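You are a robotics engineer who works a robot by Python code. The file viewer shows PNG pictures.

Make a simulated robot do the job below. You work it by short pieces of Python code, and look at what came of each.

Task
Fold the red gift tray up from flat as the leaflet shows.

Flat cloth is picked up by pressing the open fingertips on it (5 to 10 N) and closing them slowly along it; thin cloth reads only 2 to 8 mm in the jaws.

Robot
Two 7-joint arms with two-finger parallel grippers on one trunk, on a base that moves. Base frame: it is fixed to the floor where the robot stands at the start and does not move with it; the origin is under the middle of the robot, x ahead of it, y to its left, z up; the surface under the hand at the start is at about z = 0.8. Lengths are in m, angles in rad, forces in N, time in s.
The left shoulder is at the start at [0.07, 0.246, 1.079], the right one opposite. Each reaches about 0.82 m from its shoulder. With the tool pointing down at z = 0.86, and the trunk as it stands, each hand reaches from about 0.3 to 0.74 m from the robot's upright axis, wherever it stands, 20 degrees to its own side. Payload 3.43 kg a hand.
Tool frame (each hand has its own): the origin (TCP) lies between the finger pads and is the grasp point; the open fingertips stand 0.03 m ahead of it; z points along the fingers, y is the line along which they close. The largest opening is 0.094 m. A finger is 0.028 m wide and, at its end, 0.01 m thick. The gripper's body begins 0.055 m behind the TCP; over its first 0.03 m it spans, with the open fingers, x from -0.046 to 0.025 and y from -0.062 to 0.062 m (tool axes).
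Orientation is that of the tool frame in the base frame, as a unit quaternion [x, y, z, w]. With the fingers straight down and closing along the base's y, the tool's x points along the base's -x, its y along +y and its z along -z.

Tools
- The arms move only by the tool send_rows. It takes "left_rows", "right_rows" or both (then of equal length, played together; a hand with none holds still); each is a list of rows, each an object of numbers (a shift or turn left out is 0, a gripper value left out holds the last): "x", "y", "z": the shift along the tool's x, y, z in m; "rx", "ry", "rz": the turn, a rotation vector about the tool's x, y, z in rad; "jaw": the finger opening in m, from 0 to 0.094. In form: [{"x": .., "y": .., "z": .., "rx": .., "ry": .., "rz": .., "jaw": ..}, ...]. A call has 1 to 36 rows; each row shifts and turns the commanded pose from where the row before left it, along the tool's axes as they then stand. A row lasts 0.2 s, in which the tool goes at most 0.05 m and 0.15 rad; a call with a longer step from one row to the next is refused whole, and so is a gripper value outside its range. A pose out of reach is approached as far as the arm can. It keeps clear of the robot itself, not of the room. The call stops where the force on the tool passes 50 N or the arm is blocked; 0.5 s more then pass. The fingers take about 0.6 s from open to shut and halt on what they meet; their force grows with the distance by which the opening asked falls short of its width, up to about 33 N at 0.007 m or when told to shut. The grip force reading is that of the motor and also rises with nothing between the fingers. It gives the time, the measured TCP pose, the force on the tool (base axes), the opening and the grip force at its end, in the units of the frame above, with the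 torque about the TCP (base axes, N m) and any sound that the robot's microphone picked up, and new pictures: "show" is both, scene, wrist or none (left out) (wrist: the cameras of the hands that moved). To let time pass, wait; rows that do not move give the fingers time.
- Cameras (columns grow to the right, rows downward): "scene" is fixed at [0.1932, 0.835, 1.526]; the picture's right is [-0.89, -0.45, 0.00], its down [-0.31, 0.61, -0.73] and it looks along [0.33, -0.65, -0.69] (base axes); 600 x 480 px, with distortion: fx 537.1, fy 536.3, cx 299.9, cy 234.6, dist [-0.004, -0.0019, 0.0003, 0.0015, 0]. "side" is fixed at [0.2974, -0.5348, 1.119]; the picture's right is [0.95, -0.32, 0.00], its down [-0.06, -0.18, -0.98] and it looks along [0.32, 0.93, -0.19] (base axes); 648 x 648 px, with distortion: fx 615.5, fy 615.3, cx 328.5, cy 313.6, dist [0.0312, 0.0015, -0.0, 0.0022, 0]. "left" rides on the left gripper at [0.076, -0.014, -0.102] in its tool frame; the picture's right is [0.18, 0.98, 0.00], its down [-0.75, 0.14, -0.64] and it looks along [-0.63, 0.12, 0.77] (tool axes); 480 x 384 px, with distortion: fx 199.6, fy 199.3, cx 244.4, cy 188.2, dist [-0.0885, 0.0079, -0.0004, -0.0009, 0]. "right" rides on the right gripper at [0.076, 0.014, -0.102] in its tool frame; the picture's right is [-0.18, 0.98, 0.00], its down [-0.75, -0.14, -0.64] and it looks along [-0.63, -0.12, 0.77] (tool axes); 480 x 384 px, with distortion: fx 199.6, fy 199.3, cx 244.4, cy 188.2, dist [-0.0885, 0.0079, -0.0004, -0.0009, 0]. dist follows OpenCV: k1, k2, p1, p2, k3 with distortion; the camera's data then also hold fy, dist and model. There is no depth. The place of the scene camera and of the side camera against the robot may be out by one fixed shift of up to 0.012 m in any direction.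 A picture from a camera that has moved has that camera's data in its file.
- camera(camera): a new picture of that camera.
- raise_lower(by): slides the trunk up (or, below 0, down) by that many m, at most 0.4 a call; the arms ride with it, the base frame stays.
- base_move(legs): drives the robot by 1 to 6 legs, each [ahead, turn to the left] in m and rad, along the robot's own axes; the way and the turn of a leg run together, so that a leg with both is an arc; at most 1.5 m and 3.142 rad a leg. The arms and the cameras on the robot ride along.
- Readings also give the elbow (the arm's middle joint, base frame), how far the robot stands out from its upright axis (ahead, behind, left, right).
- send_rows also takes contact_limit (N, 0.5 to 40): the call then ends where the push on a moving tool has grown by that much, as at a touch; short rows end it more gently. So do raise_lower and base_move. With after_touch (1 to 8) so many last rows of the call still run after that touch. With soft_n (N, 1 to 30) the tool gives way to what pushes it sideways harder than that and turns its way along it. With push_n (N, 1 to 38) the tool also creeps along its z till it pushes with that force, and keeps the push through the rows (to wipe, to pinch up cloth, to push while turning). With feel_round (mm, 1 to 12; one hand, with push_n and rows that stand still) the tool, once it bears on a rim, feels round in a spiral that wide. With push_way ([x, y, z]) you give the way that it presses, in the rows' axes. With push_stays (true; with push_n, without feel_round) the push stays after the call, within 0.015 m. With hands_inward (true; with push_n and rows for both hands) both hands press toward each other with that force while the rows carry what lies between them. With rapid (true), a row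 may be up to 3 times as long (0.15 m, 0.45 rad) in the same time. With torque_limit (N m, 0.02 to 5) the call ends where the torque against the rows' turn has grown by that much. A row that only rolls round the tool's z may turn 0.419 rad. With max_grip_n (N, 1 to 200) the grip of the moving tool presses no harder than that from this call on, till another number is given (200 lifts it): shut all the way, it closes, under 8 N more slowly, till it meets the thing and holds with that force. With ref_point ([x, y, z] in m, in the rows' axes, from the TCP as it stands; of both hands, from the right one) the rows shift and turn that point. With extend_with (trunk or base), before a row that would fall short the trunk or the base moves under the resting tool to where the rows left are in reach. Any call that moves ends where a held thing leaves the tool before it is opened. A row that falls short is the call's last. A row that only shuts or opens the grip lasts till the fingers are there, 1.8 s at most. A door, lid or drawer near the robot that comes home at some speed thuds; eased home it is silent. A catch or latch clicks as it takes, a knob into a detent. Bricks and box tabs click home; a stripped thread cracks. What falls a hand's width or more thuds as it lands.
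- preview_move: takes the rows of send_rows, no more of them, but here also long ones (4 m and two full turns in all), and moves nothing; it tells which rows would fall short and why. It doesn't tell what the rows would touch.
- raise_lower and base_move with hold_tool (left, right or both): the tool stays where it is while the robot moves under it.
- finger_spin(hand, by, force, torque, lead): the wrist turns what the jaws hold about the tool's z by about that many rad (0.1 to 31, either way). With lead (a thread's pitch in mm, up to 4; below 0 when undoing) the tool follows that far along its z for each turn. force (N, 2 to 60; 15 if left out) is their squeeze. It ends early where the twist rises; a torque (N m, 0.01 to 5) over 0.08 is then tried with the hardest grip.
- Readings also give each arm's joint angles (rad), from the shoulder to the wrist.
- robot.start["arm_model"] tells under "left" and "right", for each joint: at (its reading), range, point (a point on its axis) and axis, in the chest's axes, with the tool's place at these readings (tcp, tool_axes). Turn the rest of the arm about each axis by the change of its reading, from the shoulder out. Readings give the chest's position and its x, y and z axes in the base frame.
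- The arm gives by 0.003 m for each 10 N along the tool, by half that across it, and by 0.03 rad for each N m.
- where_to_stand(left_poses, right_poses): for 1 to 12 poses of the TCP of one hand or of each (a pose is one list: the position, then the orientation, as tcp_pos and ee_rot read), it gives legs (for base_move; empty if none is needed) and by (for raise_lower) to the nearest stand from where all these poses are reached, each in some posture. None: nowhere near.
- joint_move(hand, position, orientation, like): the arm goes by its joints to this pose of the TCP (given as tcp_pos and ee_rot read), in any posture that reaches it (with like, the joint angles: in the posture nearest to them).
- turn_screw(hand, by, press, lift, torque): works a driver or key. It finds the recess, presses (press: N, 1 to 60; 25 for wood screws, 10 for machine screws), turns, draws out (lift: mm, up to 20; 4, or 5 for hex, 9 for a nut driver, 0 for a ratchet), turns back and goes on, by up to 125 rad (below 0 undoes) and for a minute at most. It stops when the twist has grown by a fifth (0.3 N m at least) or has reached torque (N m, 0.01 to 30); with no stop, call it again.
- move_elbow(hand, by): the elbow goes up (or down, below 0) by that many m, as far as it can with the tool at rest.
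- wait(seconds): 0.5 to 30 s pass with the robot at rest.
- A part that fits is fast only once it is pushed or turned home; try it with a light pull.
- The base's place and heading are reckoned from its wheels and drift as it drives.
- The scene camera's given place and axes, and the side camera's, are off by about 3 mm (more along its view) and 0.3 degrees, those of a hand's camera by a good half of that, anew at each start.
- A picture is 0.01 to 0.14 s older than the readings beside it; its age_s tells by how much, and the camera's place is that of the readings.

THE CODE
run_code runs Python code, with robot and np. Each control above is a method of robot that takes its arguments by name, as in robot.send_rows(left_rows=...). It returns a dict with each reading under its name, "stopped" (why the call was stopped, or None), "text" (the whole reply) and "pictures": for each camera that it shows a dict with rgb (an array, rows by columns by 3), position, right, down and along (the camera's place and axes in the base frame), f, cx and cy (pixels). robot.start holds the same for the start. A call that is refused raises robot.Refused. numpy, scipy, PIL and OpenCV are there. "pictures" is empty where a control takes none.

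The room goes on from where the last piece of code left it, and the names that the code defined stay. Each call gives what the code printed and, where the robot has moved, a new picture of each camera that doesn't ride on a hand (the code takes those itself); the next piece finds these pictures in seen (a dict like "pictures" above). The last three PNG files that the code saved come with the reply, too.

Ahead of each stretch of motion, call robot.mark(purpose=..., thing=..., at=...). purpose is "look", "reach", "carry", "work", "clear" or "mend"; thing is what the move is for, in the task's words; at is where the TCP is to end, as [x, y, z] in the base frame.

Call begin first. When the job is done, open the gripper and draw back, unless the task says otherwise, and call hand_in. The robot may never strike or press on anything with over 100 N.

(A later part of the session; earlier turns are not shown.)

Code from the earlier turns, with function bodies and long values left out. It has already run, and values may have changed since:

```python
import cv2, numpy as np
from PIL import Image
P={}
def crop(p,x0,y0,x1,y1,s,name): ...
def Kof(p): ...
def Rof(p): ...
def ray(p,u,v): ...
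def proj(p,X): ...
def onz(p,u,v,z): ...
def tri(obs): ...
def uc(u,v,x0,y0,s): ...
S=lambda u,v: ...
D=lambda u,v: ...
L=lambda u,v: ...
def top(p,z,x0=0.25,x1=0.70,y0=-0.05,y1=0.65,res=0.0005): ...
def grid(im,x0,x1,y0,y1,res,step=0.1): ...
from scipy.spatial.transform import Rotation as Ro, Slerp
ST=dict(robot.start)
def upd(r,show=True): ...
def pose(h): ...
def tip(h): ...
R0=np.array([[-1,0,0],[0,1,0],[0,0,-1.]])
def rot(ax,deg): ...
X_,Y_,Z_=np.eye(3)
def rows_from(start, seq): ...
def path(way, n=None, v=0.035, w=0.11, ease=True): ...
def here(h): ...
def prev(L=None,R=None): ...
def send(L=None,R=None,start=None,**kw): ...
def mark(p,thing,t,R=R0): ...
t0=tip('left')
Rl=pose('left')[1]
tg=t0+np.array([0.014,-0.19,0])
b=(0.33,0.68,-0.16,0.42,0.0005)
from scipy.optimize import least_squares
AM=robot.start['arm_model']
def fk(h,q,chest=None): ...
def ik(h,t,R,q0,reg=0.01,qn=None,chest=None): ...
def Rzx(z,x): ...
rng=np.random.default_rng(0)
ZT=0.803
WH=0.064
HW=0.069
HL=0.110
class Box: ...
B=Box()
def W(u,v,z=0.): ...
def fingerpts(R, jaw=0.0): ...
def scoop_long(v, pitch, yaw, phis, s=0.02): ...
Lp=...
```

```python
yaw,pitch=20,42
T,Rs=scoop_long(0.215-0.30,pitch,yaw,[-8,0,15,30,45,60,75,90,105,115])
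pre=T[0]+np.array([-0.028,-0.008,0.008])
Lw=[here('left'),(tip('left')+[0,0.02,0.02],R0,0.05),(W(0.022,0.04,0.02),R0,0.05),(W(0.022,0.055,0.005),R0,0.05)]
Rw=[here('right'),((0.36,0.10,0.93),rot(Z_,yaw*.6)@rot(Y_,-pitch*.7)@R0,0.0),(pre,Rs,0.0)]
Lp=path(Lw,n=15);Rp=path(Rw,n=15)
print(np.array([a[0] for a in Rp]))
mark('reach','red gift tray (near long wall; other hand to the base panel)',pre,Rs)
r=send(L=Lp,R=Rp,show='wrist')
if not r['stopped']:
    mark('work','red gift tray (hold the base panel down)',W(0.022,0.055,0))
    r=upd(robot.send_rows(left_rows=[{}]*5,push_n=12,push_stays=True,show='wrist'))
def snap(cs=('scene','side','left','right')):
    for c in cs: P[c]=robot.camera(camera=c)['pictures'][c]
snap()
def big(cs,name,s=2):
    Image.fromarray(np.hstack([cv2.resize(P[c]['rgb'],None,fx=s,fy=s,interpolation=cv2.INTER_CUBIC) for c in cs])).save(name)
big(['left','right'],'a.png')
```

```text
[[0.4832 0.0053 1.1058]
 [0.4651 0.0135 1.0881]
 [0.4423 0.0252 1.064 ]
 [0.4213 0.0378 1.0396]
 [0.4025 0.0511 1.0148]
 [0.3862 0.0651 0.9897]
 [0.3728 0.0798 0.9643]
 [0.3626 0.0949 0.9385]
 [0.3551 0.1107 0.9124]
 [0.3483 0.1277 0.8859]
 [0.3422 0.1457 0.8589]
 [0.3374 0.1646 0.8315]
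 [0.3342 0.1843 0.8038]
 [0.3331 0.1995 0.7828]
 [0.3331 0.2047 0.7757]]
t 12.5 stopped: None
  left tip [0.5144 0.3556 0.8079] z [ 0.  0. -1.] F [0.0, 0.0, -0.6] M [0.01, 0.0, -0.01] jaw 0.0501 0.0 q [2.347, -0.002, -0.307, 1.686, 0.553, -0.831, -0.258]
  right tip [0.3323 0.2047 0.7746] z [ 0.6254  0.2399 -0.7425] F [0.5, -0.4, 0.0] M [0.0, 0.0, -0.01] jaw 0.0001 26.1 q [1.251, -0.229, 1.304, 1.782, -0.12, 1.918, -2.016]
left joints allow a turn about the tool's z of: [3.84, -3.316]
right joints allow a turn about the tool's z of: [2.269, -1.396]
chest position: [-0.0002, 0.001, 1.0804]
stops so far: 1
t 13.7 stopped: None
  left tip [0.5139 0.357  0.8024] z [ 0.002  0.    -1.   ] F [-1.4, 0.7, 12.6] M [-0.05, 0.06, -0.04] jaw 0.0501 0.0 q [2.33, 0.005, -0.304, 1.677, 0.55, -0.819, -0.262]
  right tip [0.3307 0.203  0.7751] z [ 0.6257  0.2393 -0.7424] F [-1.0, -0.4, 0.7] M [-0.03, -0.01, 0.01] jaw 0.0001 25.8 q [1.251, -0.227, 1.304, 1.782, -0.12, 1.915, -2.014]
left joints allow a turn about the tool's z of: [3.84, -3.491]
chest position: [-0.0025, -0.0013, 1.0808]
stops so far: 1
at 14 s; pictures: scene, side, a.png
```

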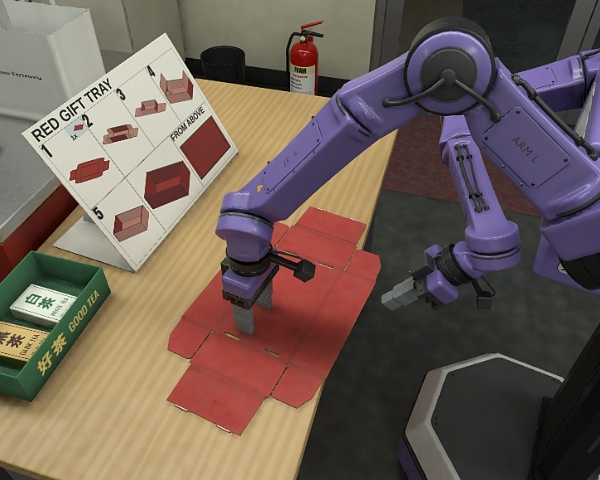

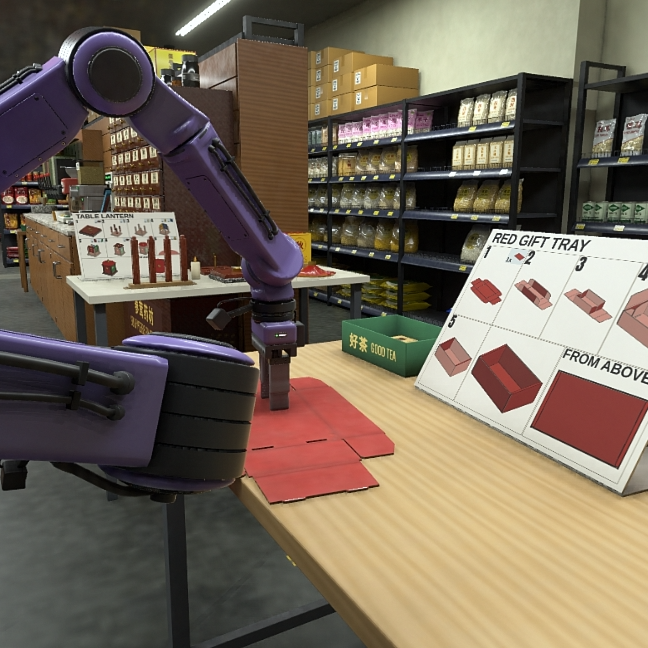

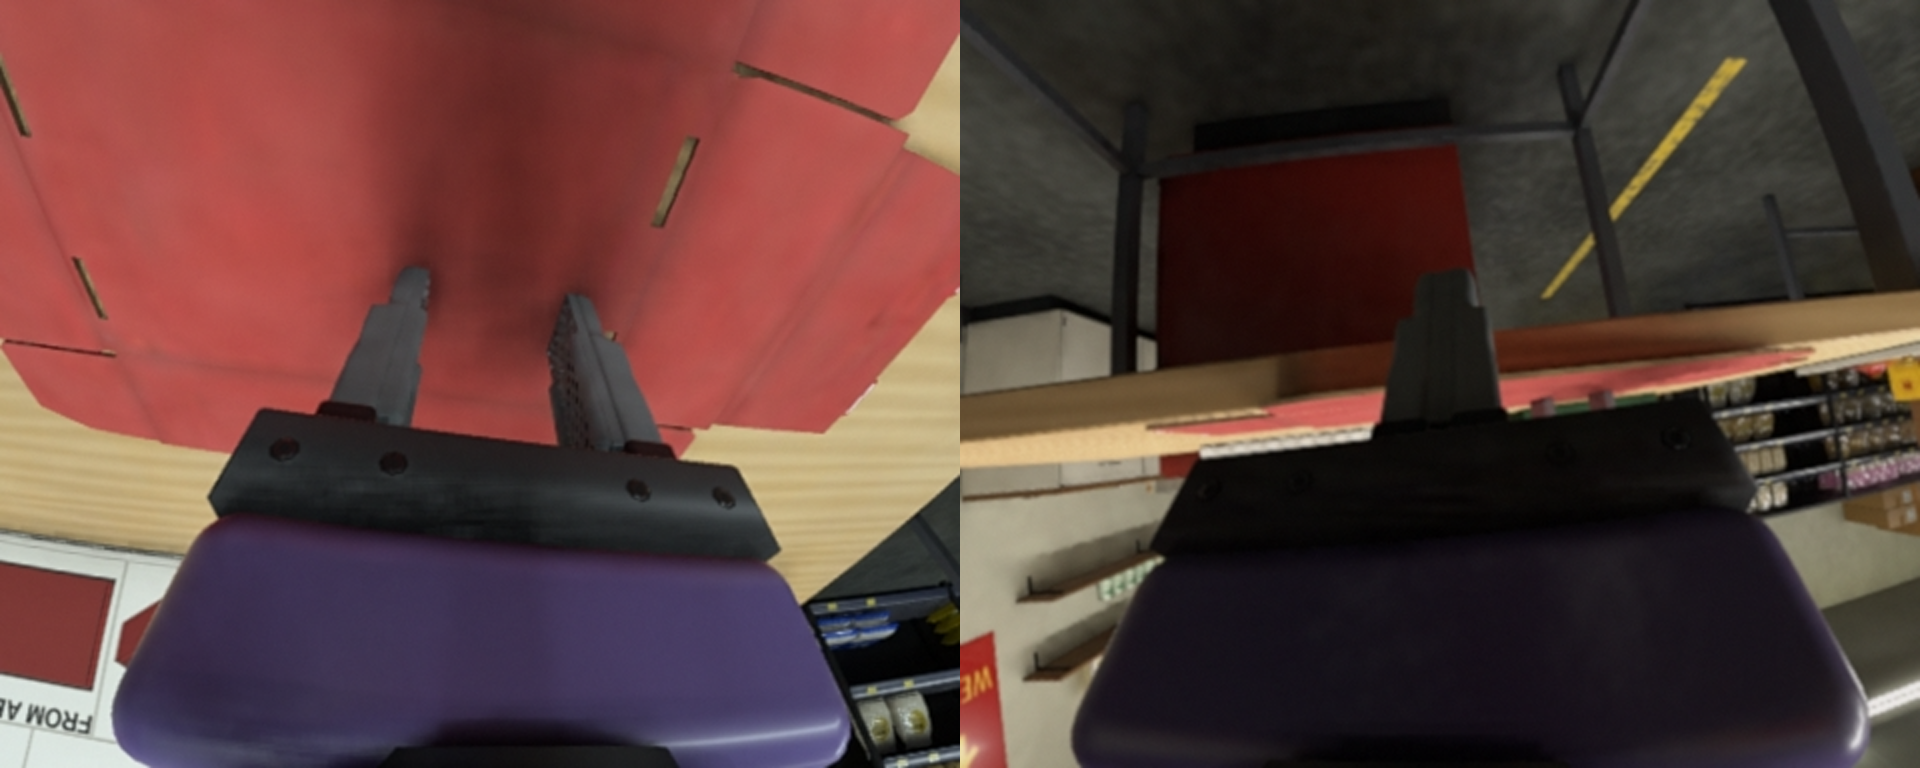

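```python
OFF={'scene':np.array([0.002,0.009,-0.001]),'side':np.array([0.0,0.004,-0.003]),'left':np.zeros(3),'right':np.zeros(3)}
def camc(c,p=None):
    p=dict(P[c] if p is None else p); p['position']=np.array(p['position'])-OFF[c]; return p
B.a=dict(N=0,F=0,NL=0,NR=0,FL=0,FR=0,L=0,R=0,Ls=0,Rs=0,Li=0,Ri=0)
EL=0.0645; OH=0.0645; SW=0.007; IH=0.063; HE=0.1125
def panels(a=None):
    a=B.a if a is None else a; out={}
    out['base']=np.array([[-HW,-HE,0],[HW,-HE,0],[HW,HE,0],[-HW,HE,0]])
    for k,su in (('N',-1),('F',1)):
        f=np.radians(a[k]); d=np.array([su*np.cos(f),0,np.sin(f)]); n=np.array([-su*np.sin(f),0,np.cos(f)]); o=np.array([su*HW,0,0])
        out[k]=np.array([o-HL*Y_,o+HL*Y_,o+HL*Y_+WH*d,o-HL*Y_+WH*d])
        for e,sv in (('L',1),('R',-1)):
            g=np.radians(a[k+e]); w=sv*Y_*np.cos(g)+n*np.sin(g); oo=o+sv*HL*Y_
            out[k+e]=np.array([oo+p*w+q*d for p,q in[(0,0.002),(EL-0.004,0.003),(EL,0.007),(EL,0.047),(0.040,0.060),(0,0.062)]])
    for e,sv in (('L',1),('R',-1)):
        o=np.array([0,sv*HE,0.]); f=0
        for nm,ln,w0,w1 in ((e,OH,0.070,0.070),(e+'s',SW,0.066,0.066),(e+'i',IH,0.066,0.063)):
            f+=np.radians(a[nm]); d=np.array([0,sv*np.cos(f),np.sin(f)]); o2=o+ln*d
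            out[nm]=np.array([o-w0*X_,o+w0*X_,o2+w1*X_,o2-w1*X_]); o=o2
        for su in(-1,1):
            out['slot'+e+str(su)]=np.array([[su*u,sv*v,0] for u,v in[(0.022,0.104),(0.050,0.104),(0.050,0.1085),(0.022,0.1085)]])
    return {k:np.array([W(*p) for p in v]) for k,v in out.items()}
def fingers(h):
    p,R=pose(h); j=ST[h+'_grip_width']/2; out=[]
    for s in(-1,1):
        for sx in(-1,1):
            out.append(np.array([p+R@np.array([sx*0.0135,s*y,z]) for y,z in[(j,0.03),(j+0.01,0.03),(j+0.01,0.008),(j,0.008)]]))
        out.append(np.array([p+R@np.array([x,s*y,0.03]) for x,y in[(-.0135,j),(.0135,j),(.0135,j+.01),(-.0135,j+.01)]]))
    return out
def overlay(c,box=None,s=3,name=None,hands=('left','right'),p=None):
    pc=camc(c,p); H,Wd=pc['rgb'].shape[:2]
    if box is None:
        if c in('left','right'): box=(0,0,Wd,H)
        else:
            uv=proj(pc,W(0,0,0.03))[0]; box=(int(max(0,uv[0]-160)),int(max(0,uv[1]-135)),int(min(Wd,uv[0]+160)),int(min(H,uv[1]+135)))
    x0,y0,x1,y1=box; im=cv2.resize(np.ascontiguousarray(pc['rgb'][y0:y1,x0:x1]),None,fx=s,fy=s,interpolation=cv2.INTER_CUBIC)
    def poly(Q,col):
        for i in range(len(Q)):
            seg=np.linspace(Q[i],Q[(i+1)%len(Q)],12); xc=(seg-pc['position'])@Rof(pc).T
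            ok=(xc[:,2]>0.01)&(np.hypot(xc[:,0],xc[:,1])<2.0*xc[:,2])
            if ok.sum()<2: continue
            uv=(proj(pc,seg[ok])-[x0,y0]+.5)*s-.5
            cv2.polylines(im,[np.round(uv*16).astype(np.int32)],False,col,1,cv2.LINE_AA,4)
    for k,Q in panels().items(): poly(Q,(0,255,255))
    for h in hands:
        for Q in fingers(h): poly(Q,(255,255,0))
    if name: Image.fromarray(im).save(name)
    return im
overlay('scene',s=4,name='a.png');overlay('left',s=2.5,name='b.png');overlay('right',box=(60,100,460,260),s=4,name='c.png')
print(ST['right_elbow'],ST['left_elbow'])
```

```text
[0.3285, -0.1517, 0.9867] [0.2985, 0.2593, 1.2587]
at 14 s; pictures: a.png, b.png, c.png
```

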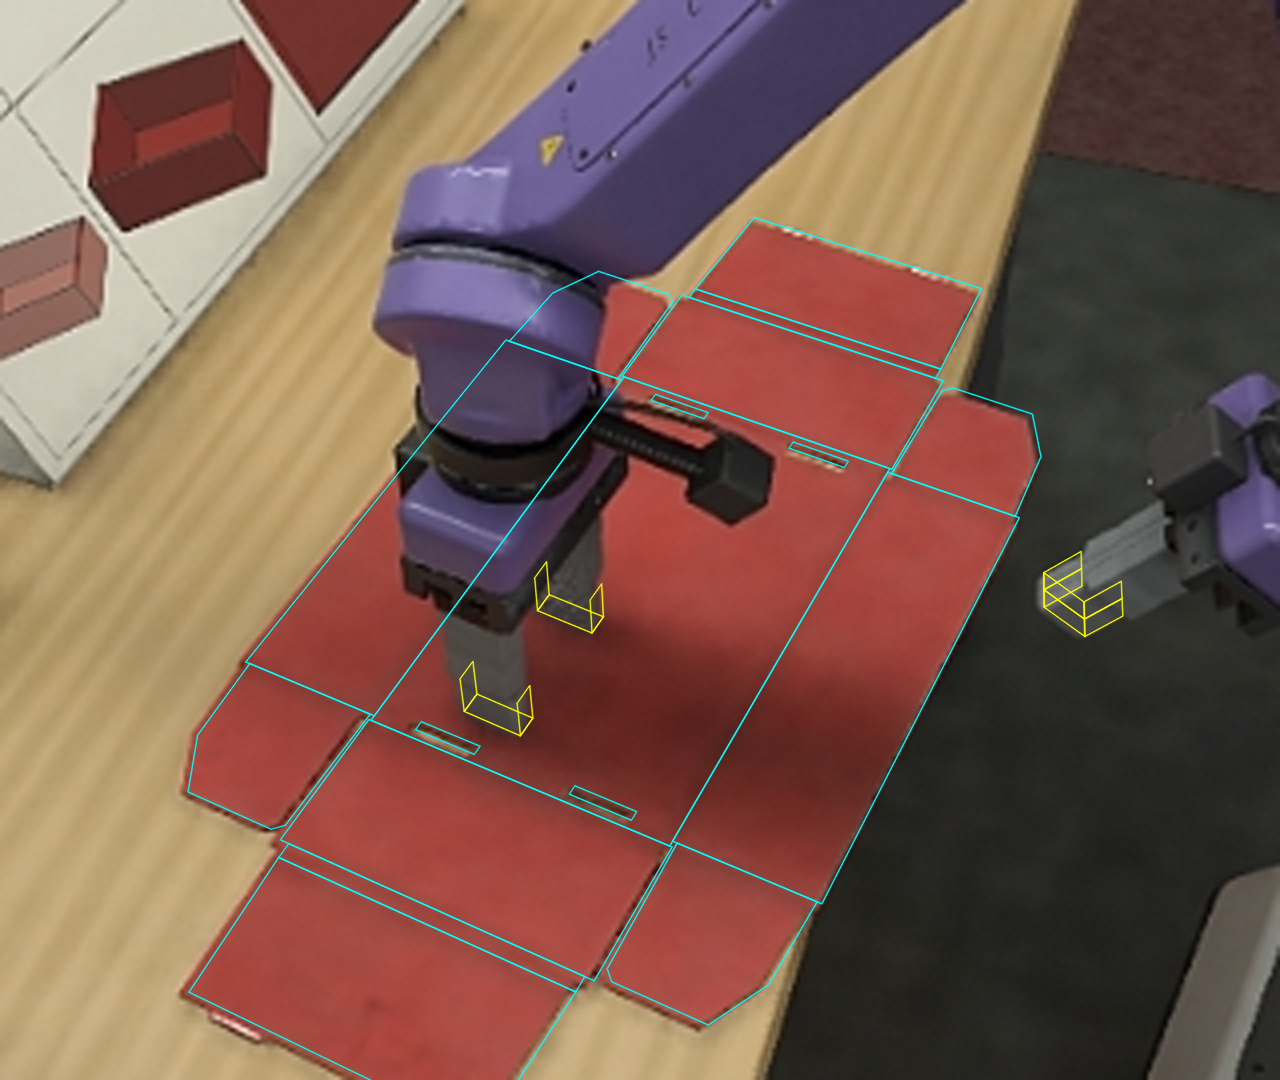

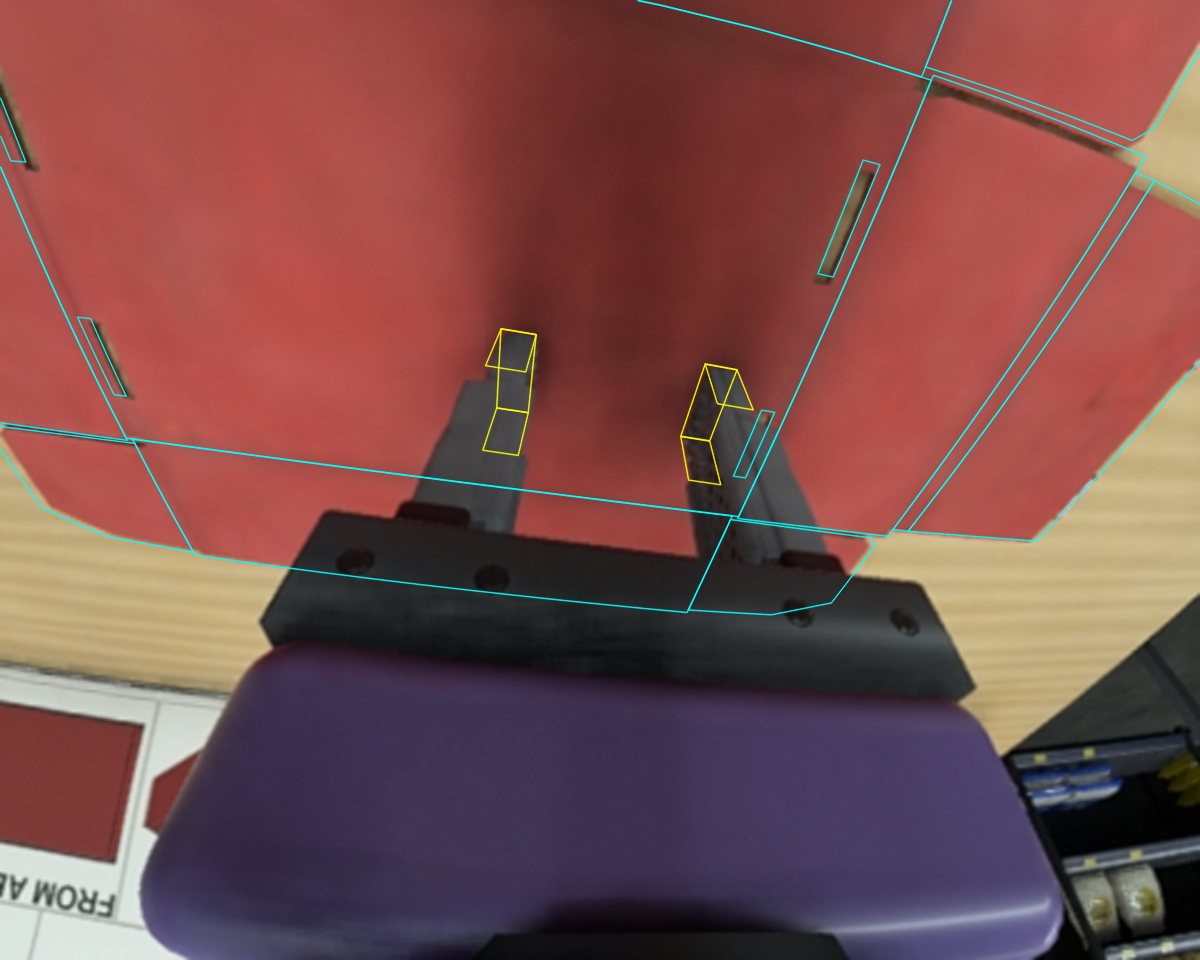

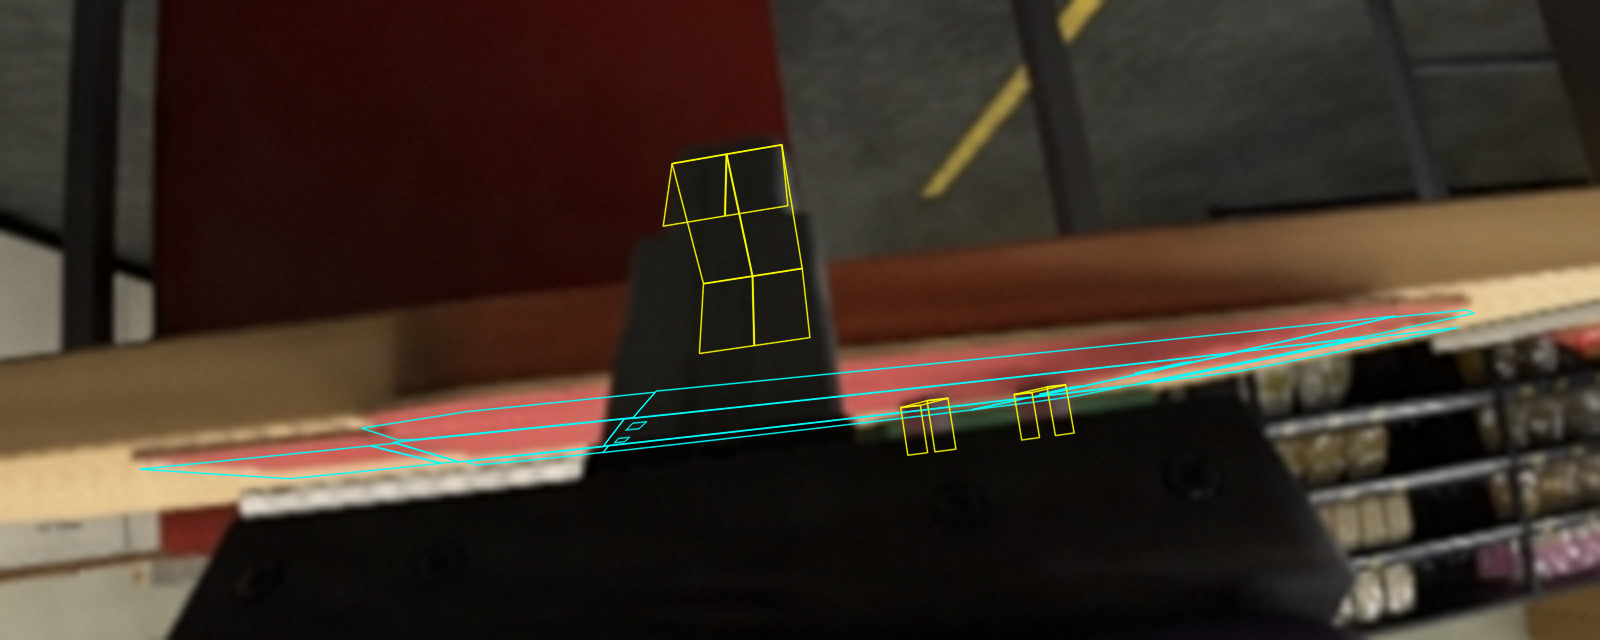

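```python
B.c=np.array([0.493,0.301,0.802])
phis=[-6,4,14,24,34,44,54,64,74,84,94,103,110,115]
T,Rs=scoop_long(0.215-0.301,42,20,phis)
t0=tip('right')
seq=[((t0*0.6+T[0]*0.4)+[0,0,-0.002],Rs,None)]+[(t,Rs,None) for t in T]
mark('work','red gift tray (fold the near long wall up)',T[-1],Rs)
r=send(R=seq+[seq[-1]]*2,show='wrist')
snap()
B.a['N']=115
overlay('scene',s=4,name='a.png');overlay('left',s=2.5,name='b.png');overlay('right',s=2.5,name='c.png')
```

```text
t 17.2 stopped: None
  left tip [0.5167 0.3556 0.8036] z [ 0.008  0.002 -1.   ] F [4.9, 1.9, 12.7] M [-0.06, 0.0, 0.09] jaw 0.0501 0.1 q [2.328, 0.005, -0.302, 1.674, 0.552, -0.81, -0.262]
  right tip [0.4295 0.2135 0.8358] z [ 0.6278  0.2382 -0.741 ] F [-5.0, -3.0, 4.0] M [-0.02, -0.08, -0.1] jaw 0.0001 25.8 q [1.309, -0.164, 1.51, 1.628, 0.026, 1.784, -2.225]
right joints allow a turn about the tool's z of: [2.269, -1.396]
chest position: [-0.0018, -0.0007, 1.0804]
stops so far: 1
at 17 s; pictures: scene, side, a.png, b.png, c.png
```

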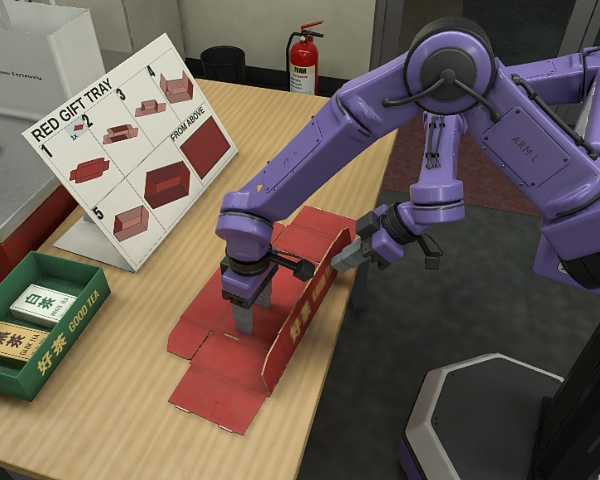

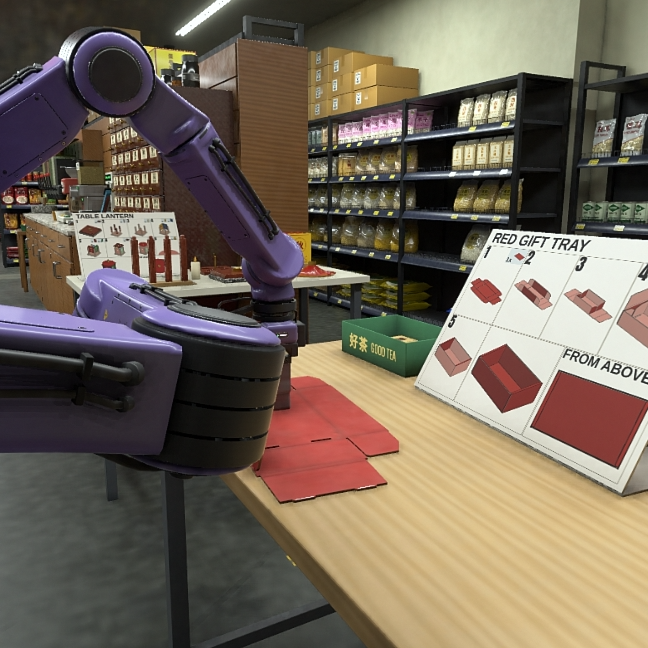

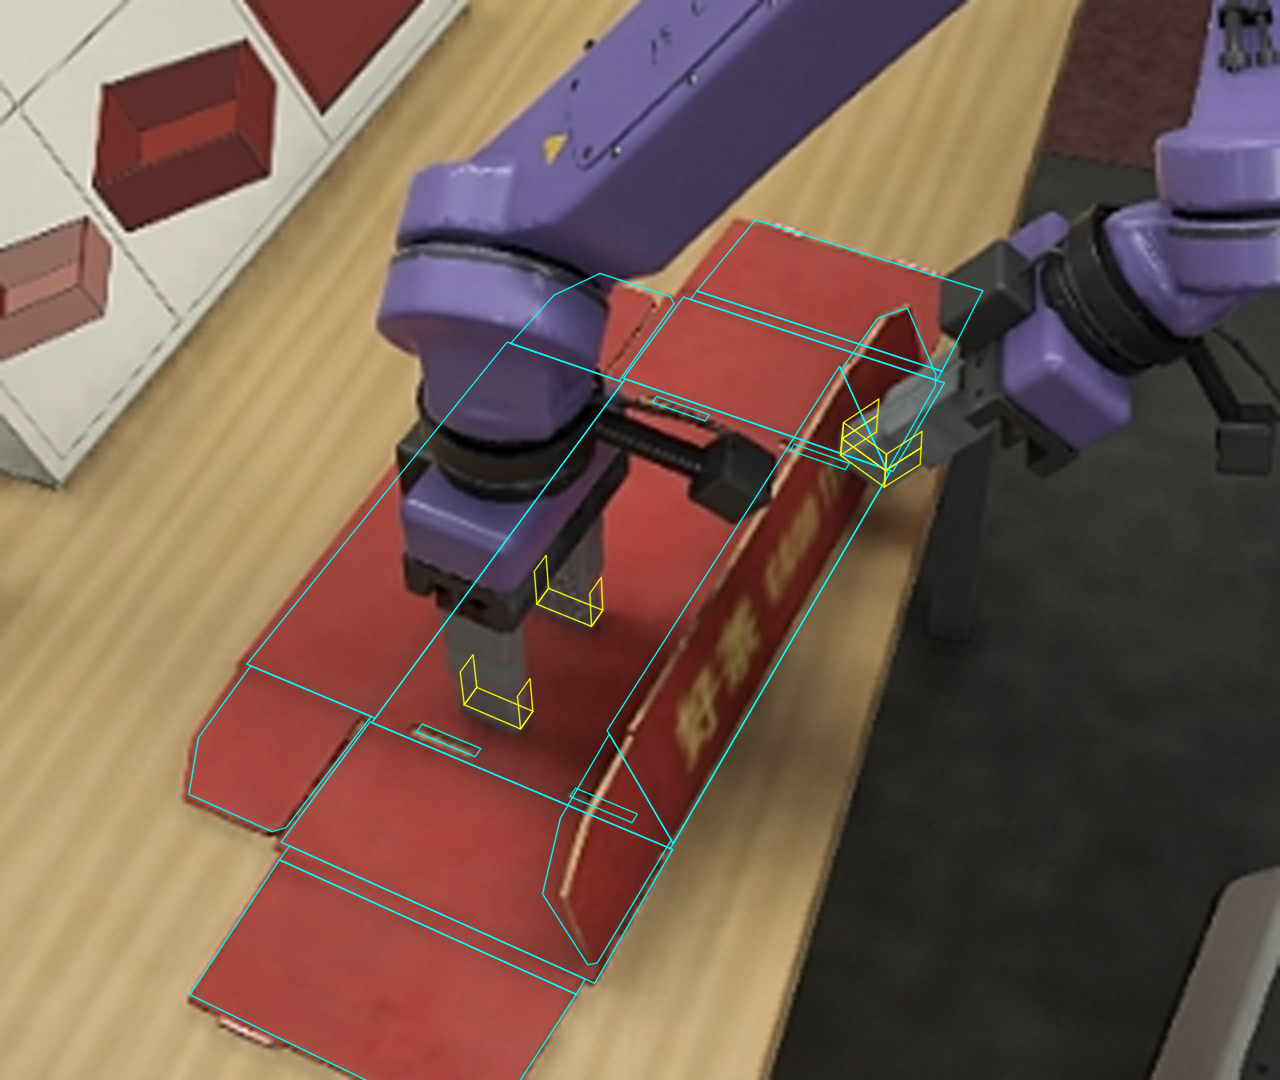

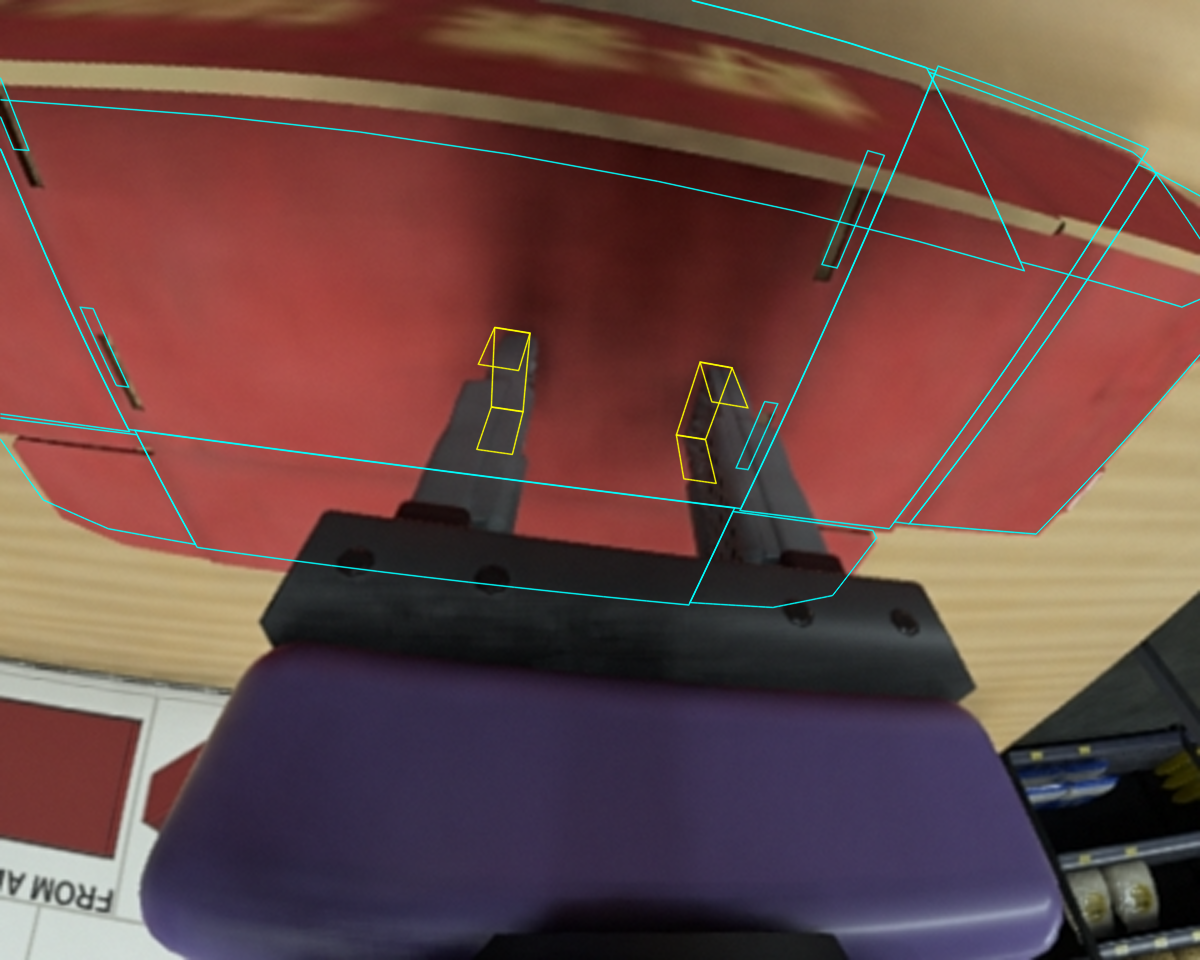

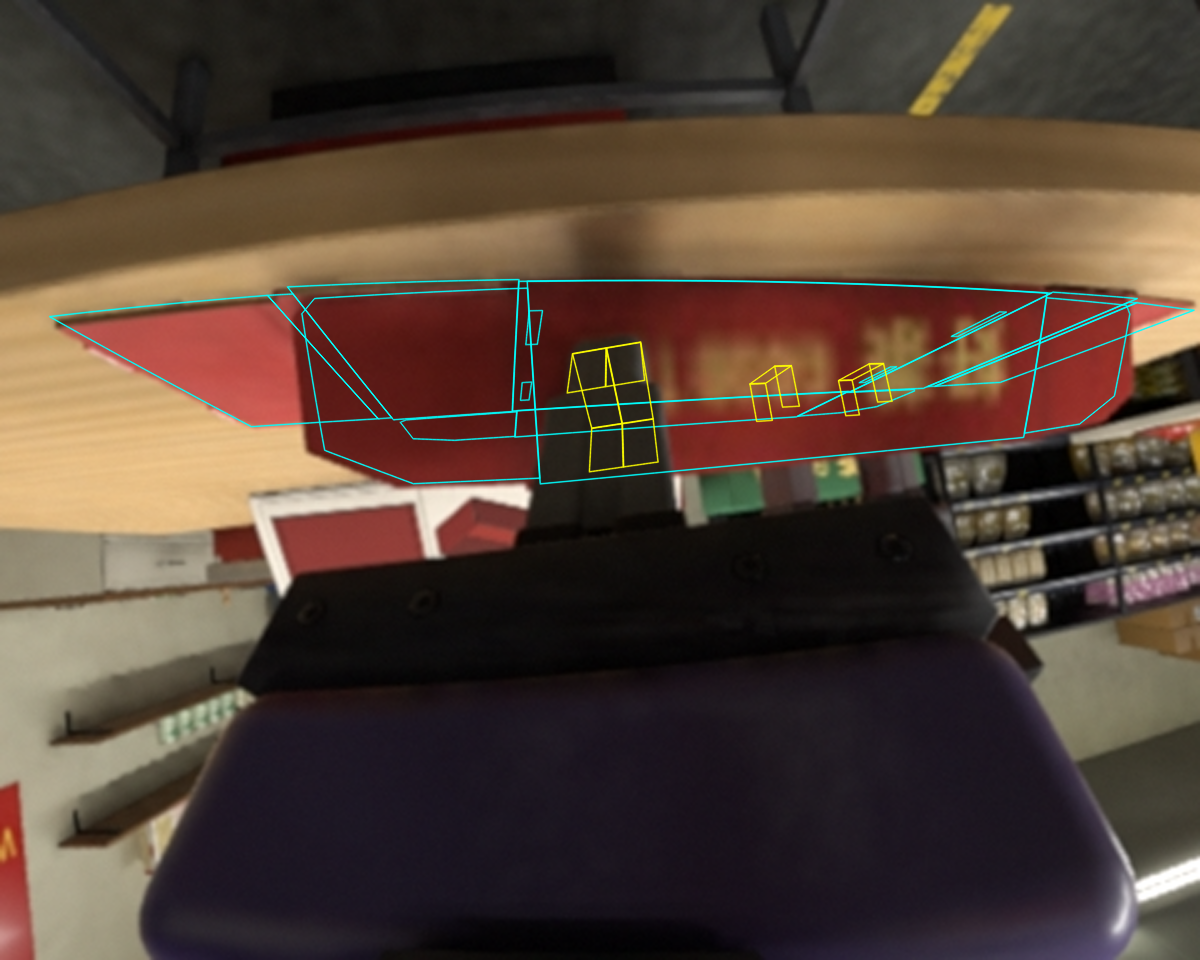

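```python
def fit(obs,free,lines=(),verbose=True):
    # obs: (cam, panel, index or 'c', u, v) in true pixels; lines: (cam,panel,i,j,u,v)
    def setp(x):
        for k,val in zip(free,x):
            if k in('x','y','z'): B.c['xyz'.index(k)]=val/1000
            elif k=='yaw': B.yaw=val
            else: B.a[k]=val
    x0=[B.c['xyz'.index(k)]*1000 if k in('x','y','z') else B.yaw if k=='yaw' else B.a[k] for k in free]
    cams={c:camc(c) for c in P}
    rays=[ray(cams[o[0]],o[3],o[4]) for o in obs]; lr=[ray(cams[o[0]],o[4],o[5]) for o in lines]
    def f(x):
        setp(x); pn=panels(); res=[]
        for o,(org,d) in zip(obs,rays):
            X=pn[o[1]].mean(0) if o[2]=='c' else pn[o[1]][o[2]]
            res+=list(np.cross(X-org,d)*1000)
        for o,(org,d) in zip(lines,lr):
            A_,B_=pn[o[1]][o[2]],pn[o[1]][o[3]]; n=np.cross(B_-A_,d); n/=np.linalg.norm(n); res.append((A_-org)@n*1000)
        return np.array(res)
    s=least_squares(f,np.array(x0,float)); setp(s.x)
    if verbose: print(dict(zip(free,np.round(s.x,1))),'rms mm',np.sqrt(np.mean(s.fun**2)).round(2))
def px(c,u,v,s,box=(0,0)): return uc(u,v,box[0],box[1],s)
fit([('left','slotL1',0,*px('left',0,0,2.5))][:0]+[('left','slotR1','c',*px('left',120,370,2.5)),('left','Li',2,*px('left',1037,541,2.5)),('left','slotL-1',0,*px('left',816,281,2.5)),('left','slotR-1',0,*px('left',44,186,2.5))],['x','y','z','yaw'])
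fit([],['N'],lines=[('left','N',2,3,*px('left',600,136,2.5)),('left','N',2,3,*px('left',200,91,2.5)),('left','N',2,3,*px('left',1000,220,2.5))])
overlay('left',s=2.5,name='b.png');
```

```text
{'x': np.float64(499.5), 'y': np.float64(302.4), 'z': np.float64(802.4), 'yaw': np.float64(1.9)} rms mm 0.43
{'N': np.float64(105.0)} rms mm 0.49
at 17 s; pictures: b.png
```

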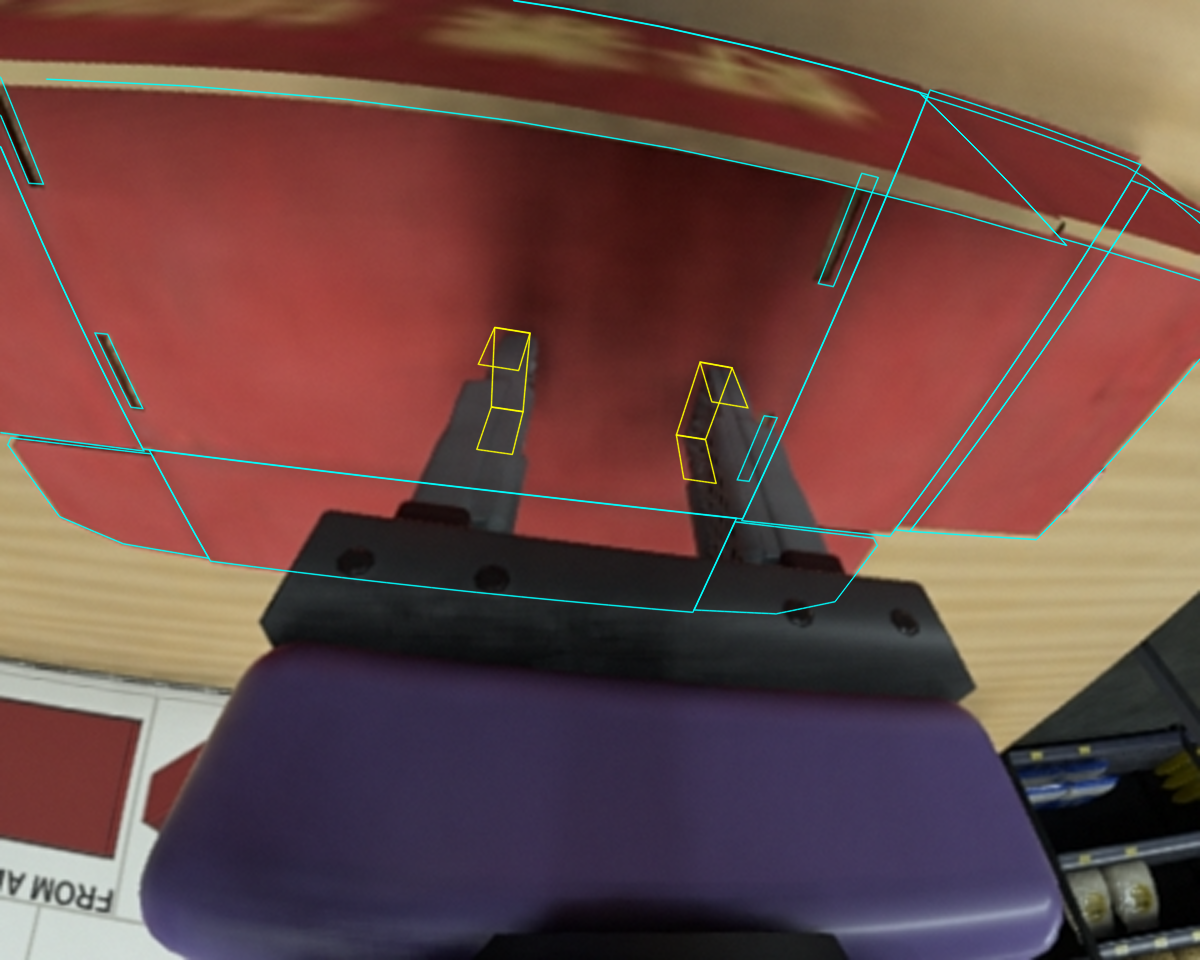

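```python
mark('work','red gift tray (hold the base panel down)',tip('left'))
r=upd(robot.send_rows(left_rows=[{}]*3,push_n=22,push_stays=True))
t0=tip('right'); Rr=pose('right')[1]
seq=[(t0+np.array(d),Rr,None) for d in [(0.004,0,-0.001),(0.008,0,-0.0025),(0.012,0,-0.0045),(0.012,0,-0.0045),(0.012,0,-0.0045)]]
mark('work','red gift tray (overbend the near long wall)',seq[-1][0],Rr)
r=send(R=seq)
snap(); Pa=dict(P); overlay('left',s=2.5,name='a.png')
t0=tip('right'); Rr=pose('right')[1]
tg=t0+np.array([-0.055,-0.004,0.012])
mark('clear','red gift tray (let the near long wall spring back)',tg,Rr)
seq=[(a,b,None) for a,b,c in path([(t0,Rr,0),(t0+[-0.025,0,0.007],Rr,0),(tg,Rr,0)],n=6)]
r=send(R=seq)
snap(); B.a['N']=90
overlay('left',s=2.5,name='b.png');overlay('scene',s=4,name='c.png');
```

```text
t 18.0 stopped: None
  left tip [0.5167 0.3556 0.8035] z [ 0.01    0.002  -0.9999] F [5.4, 2.3, 21.5] M [-0.13, 0.08, 0.13] jaw 0.0501 0.0 q [2.325, 0.007, -0.302, 1.67, 0.55, -0.812, -0.262]
  right tip [0.4292 0.2136 0.8358] z [ 0.6285  0.2417 -0.7393] F [-3.8, -1.9, 3.3] M [-0.07, -0.04, -0.04] jaw 0.0001 25.9 q [1.307, -0.162, 1.51, 1.628, 0.026, 1.782, -2.225]
left joints allow a turn about the tool's z of: [3.84, -3.491]
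chest position: [-0.0022, -0.0008, 1.0807]
stops so far: 1
t 19.1 stopped: None
  left tip [0.5166 0.3556 0.8035] z [ 0.008  0.002 -1.   ] F [3.3, 2.7, 21.3] M [-0.07, 0.09, 0.14] jaw 0.0501 0.1 q [2.325, 0.007, -0.302, 1.67, 0.55, -0.812, -0.26]
  right tip [0.4396 0.2153 0.8312] z [ 0.6268  0.2422 -0.7406] F [-3.4, -1.7, 2.4] M [-0.01, -0.01, -0.07] jaw 0.0001 25.7 q [1.299, -0.157, 1.513, 1.595, 0.037, 1.742, -2.234]
right joints allow a turn about the tool's z of: [2.269, -1.396]
chest position: [-0.0022, -0.0007, 1.0805]
stops so far: 1
t 21.4 stopped: None
  left tip [0.5167 0.3556 0.8035] z [ 0.008  0.002 -1.   ] F [2.2, 0.8, 22.7] M [-0.09, 0.1, 0.1] jaw 0.0501 0.1 q [2.325, 0.007, -0.302, 1.672, 0.55, -0.812, -0.26]
  right tip [0.3896 0.2116 0.8409] z [ 0.6257  0.2393 -0.7424] F [0.3, -0.4, 0.5] M [-0.03, 0.04, 0.0] jaw 0.0001 26.0 q [1.342, -0.187, 1.475, 1.724, 0.005, 1.881, -2.171]
right joints allow a turn about the tool's z of: [2.269, -1.396]
chest position: [-0.0017, -0.0005, 1.081]
stops so far: 1
at 21 s; pictures: scene, side, a.png, b.png, c.png
```

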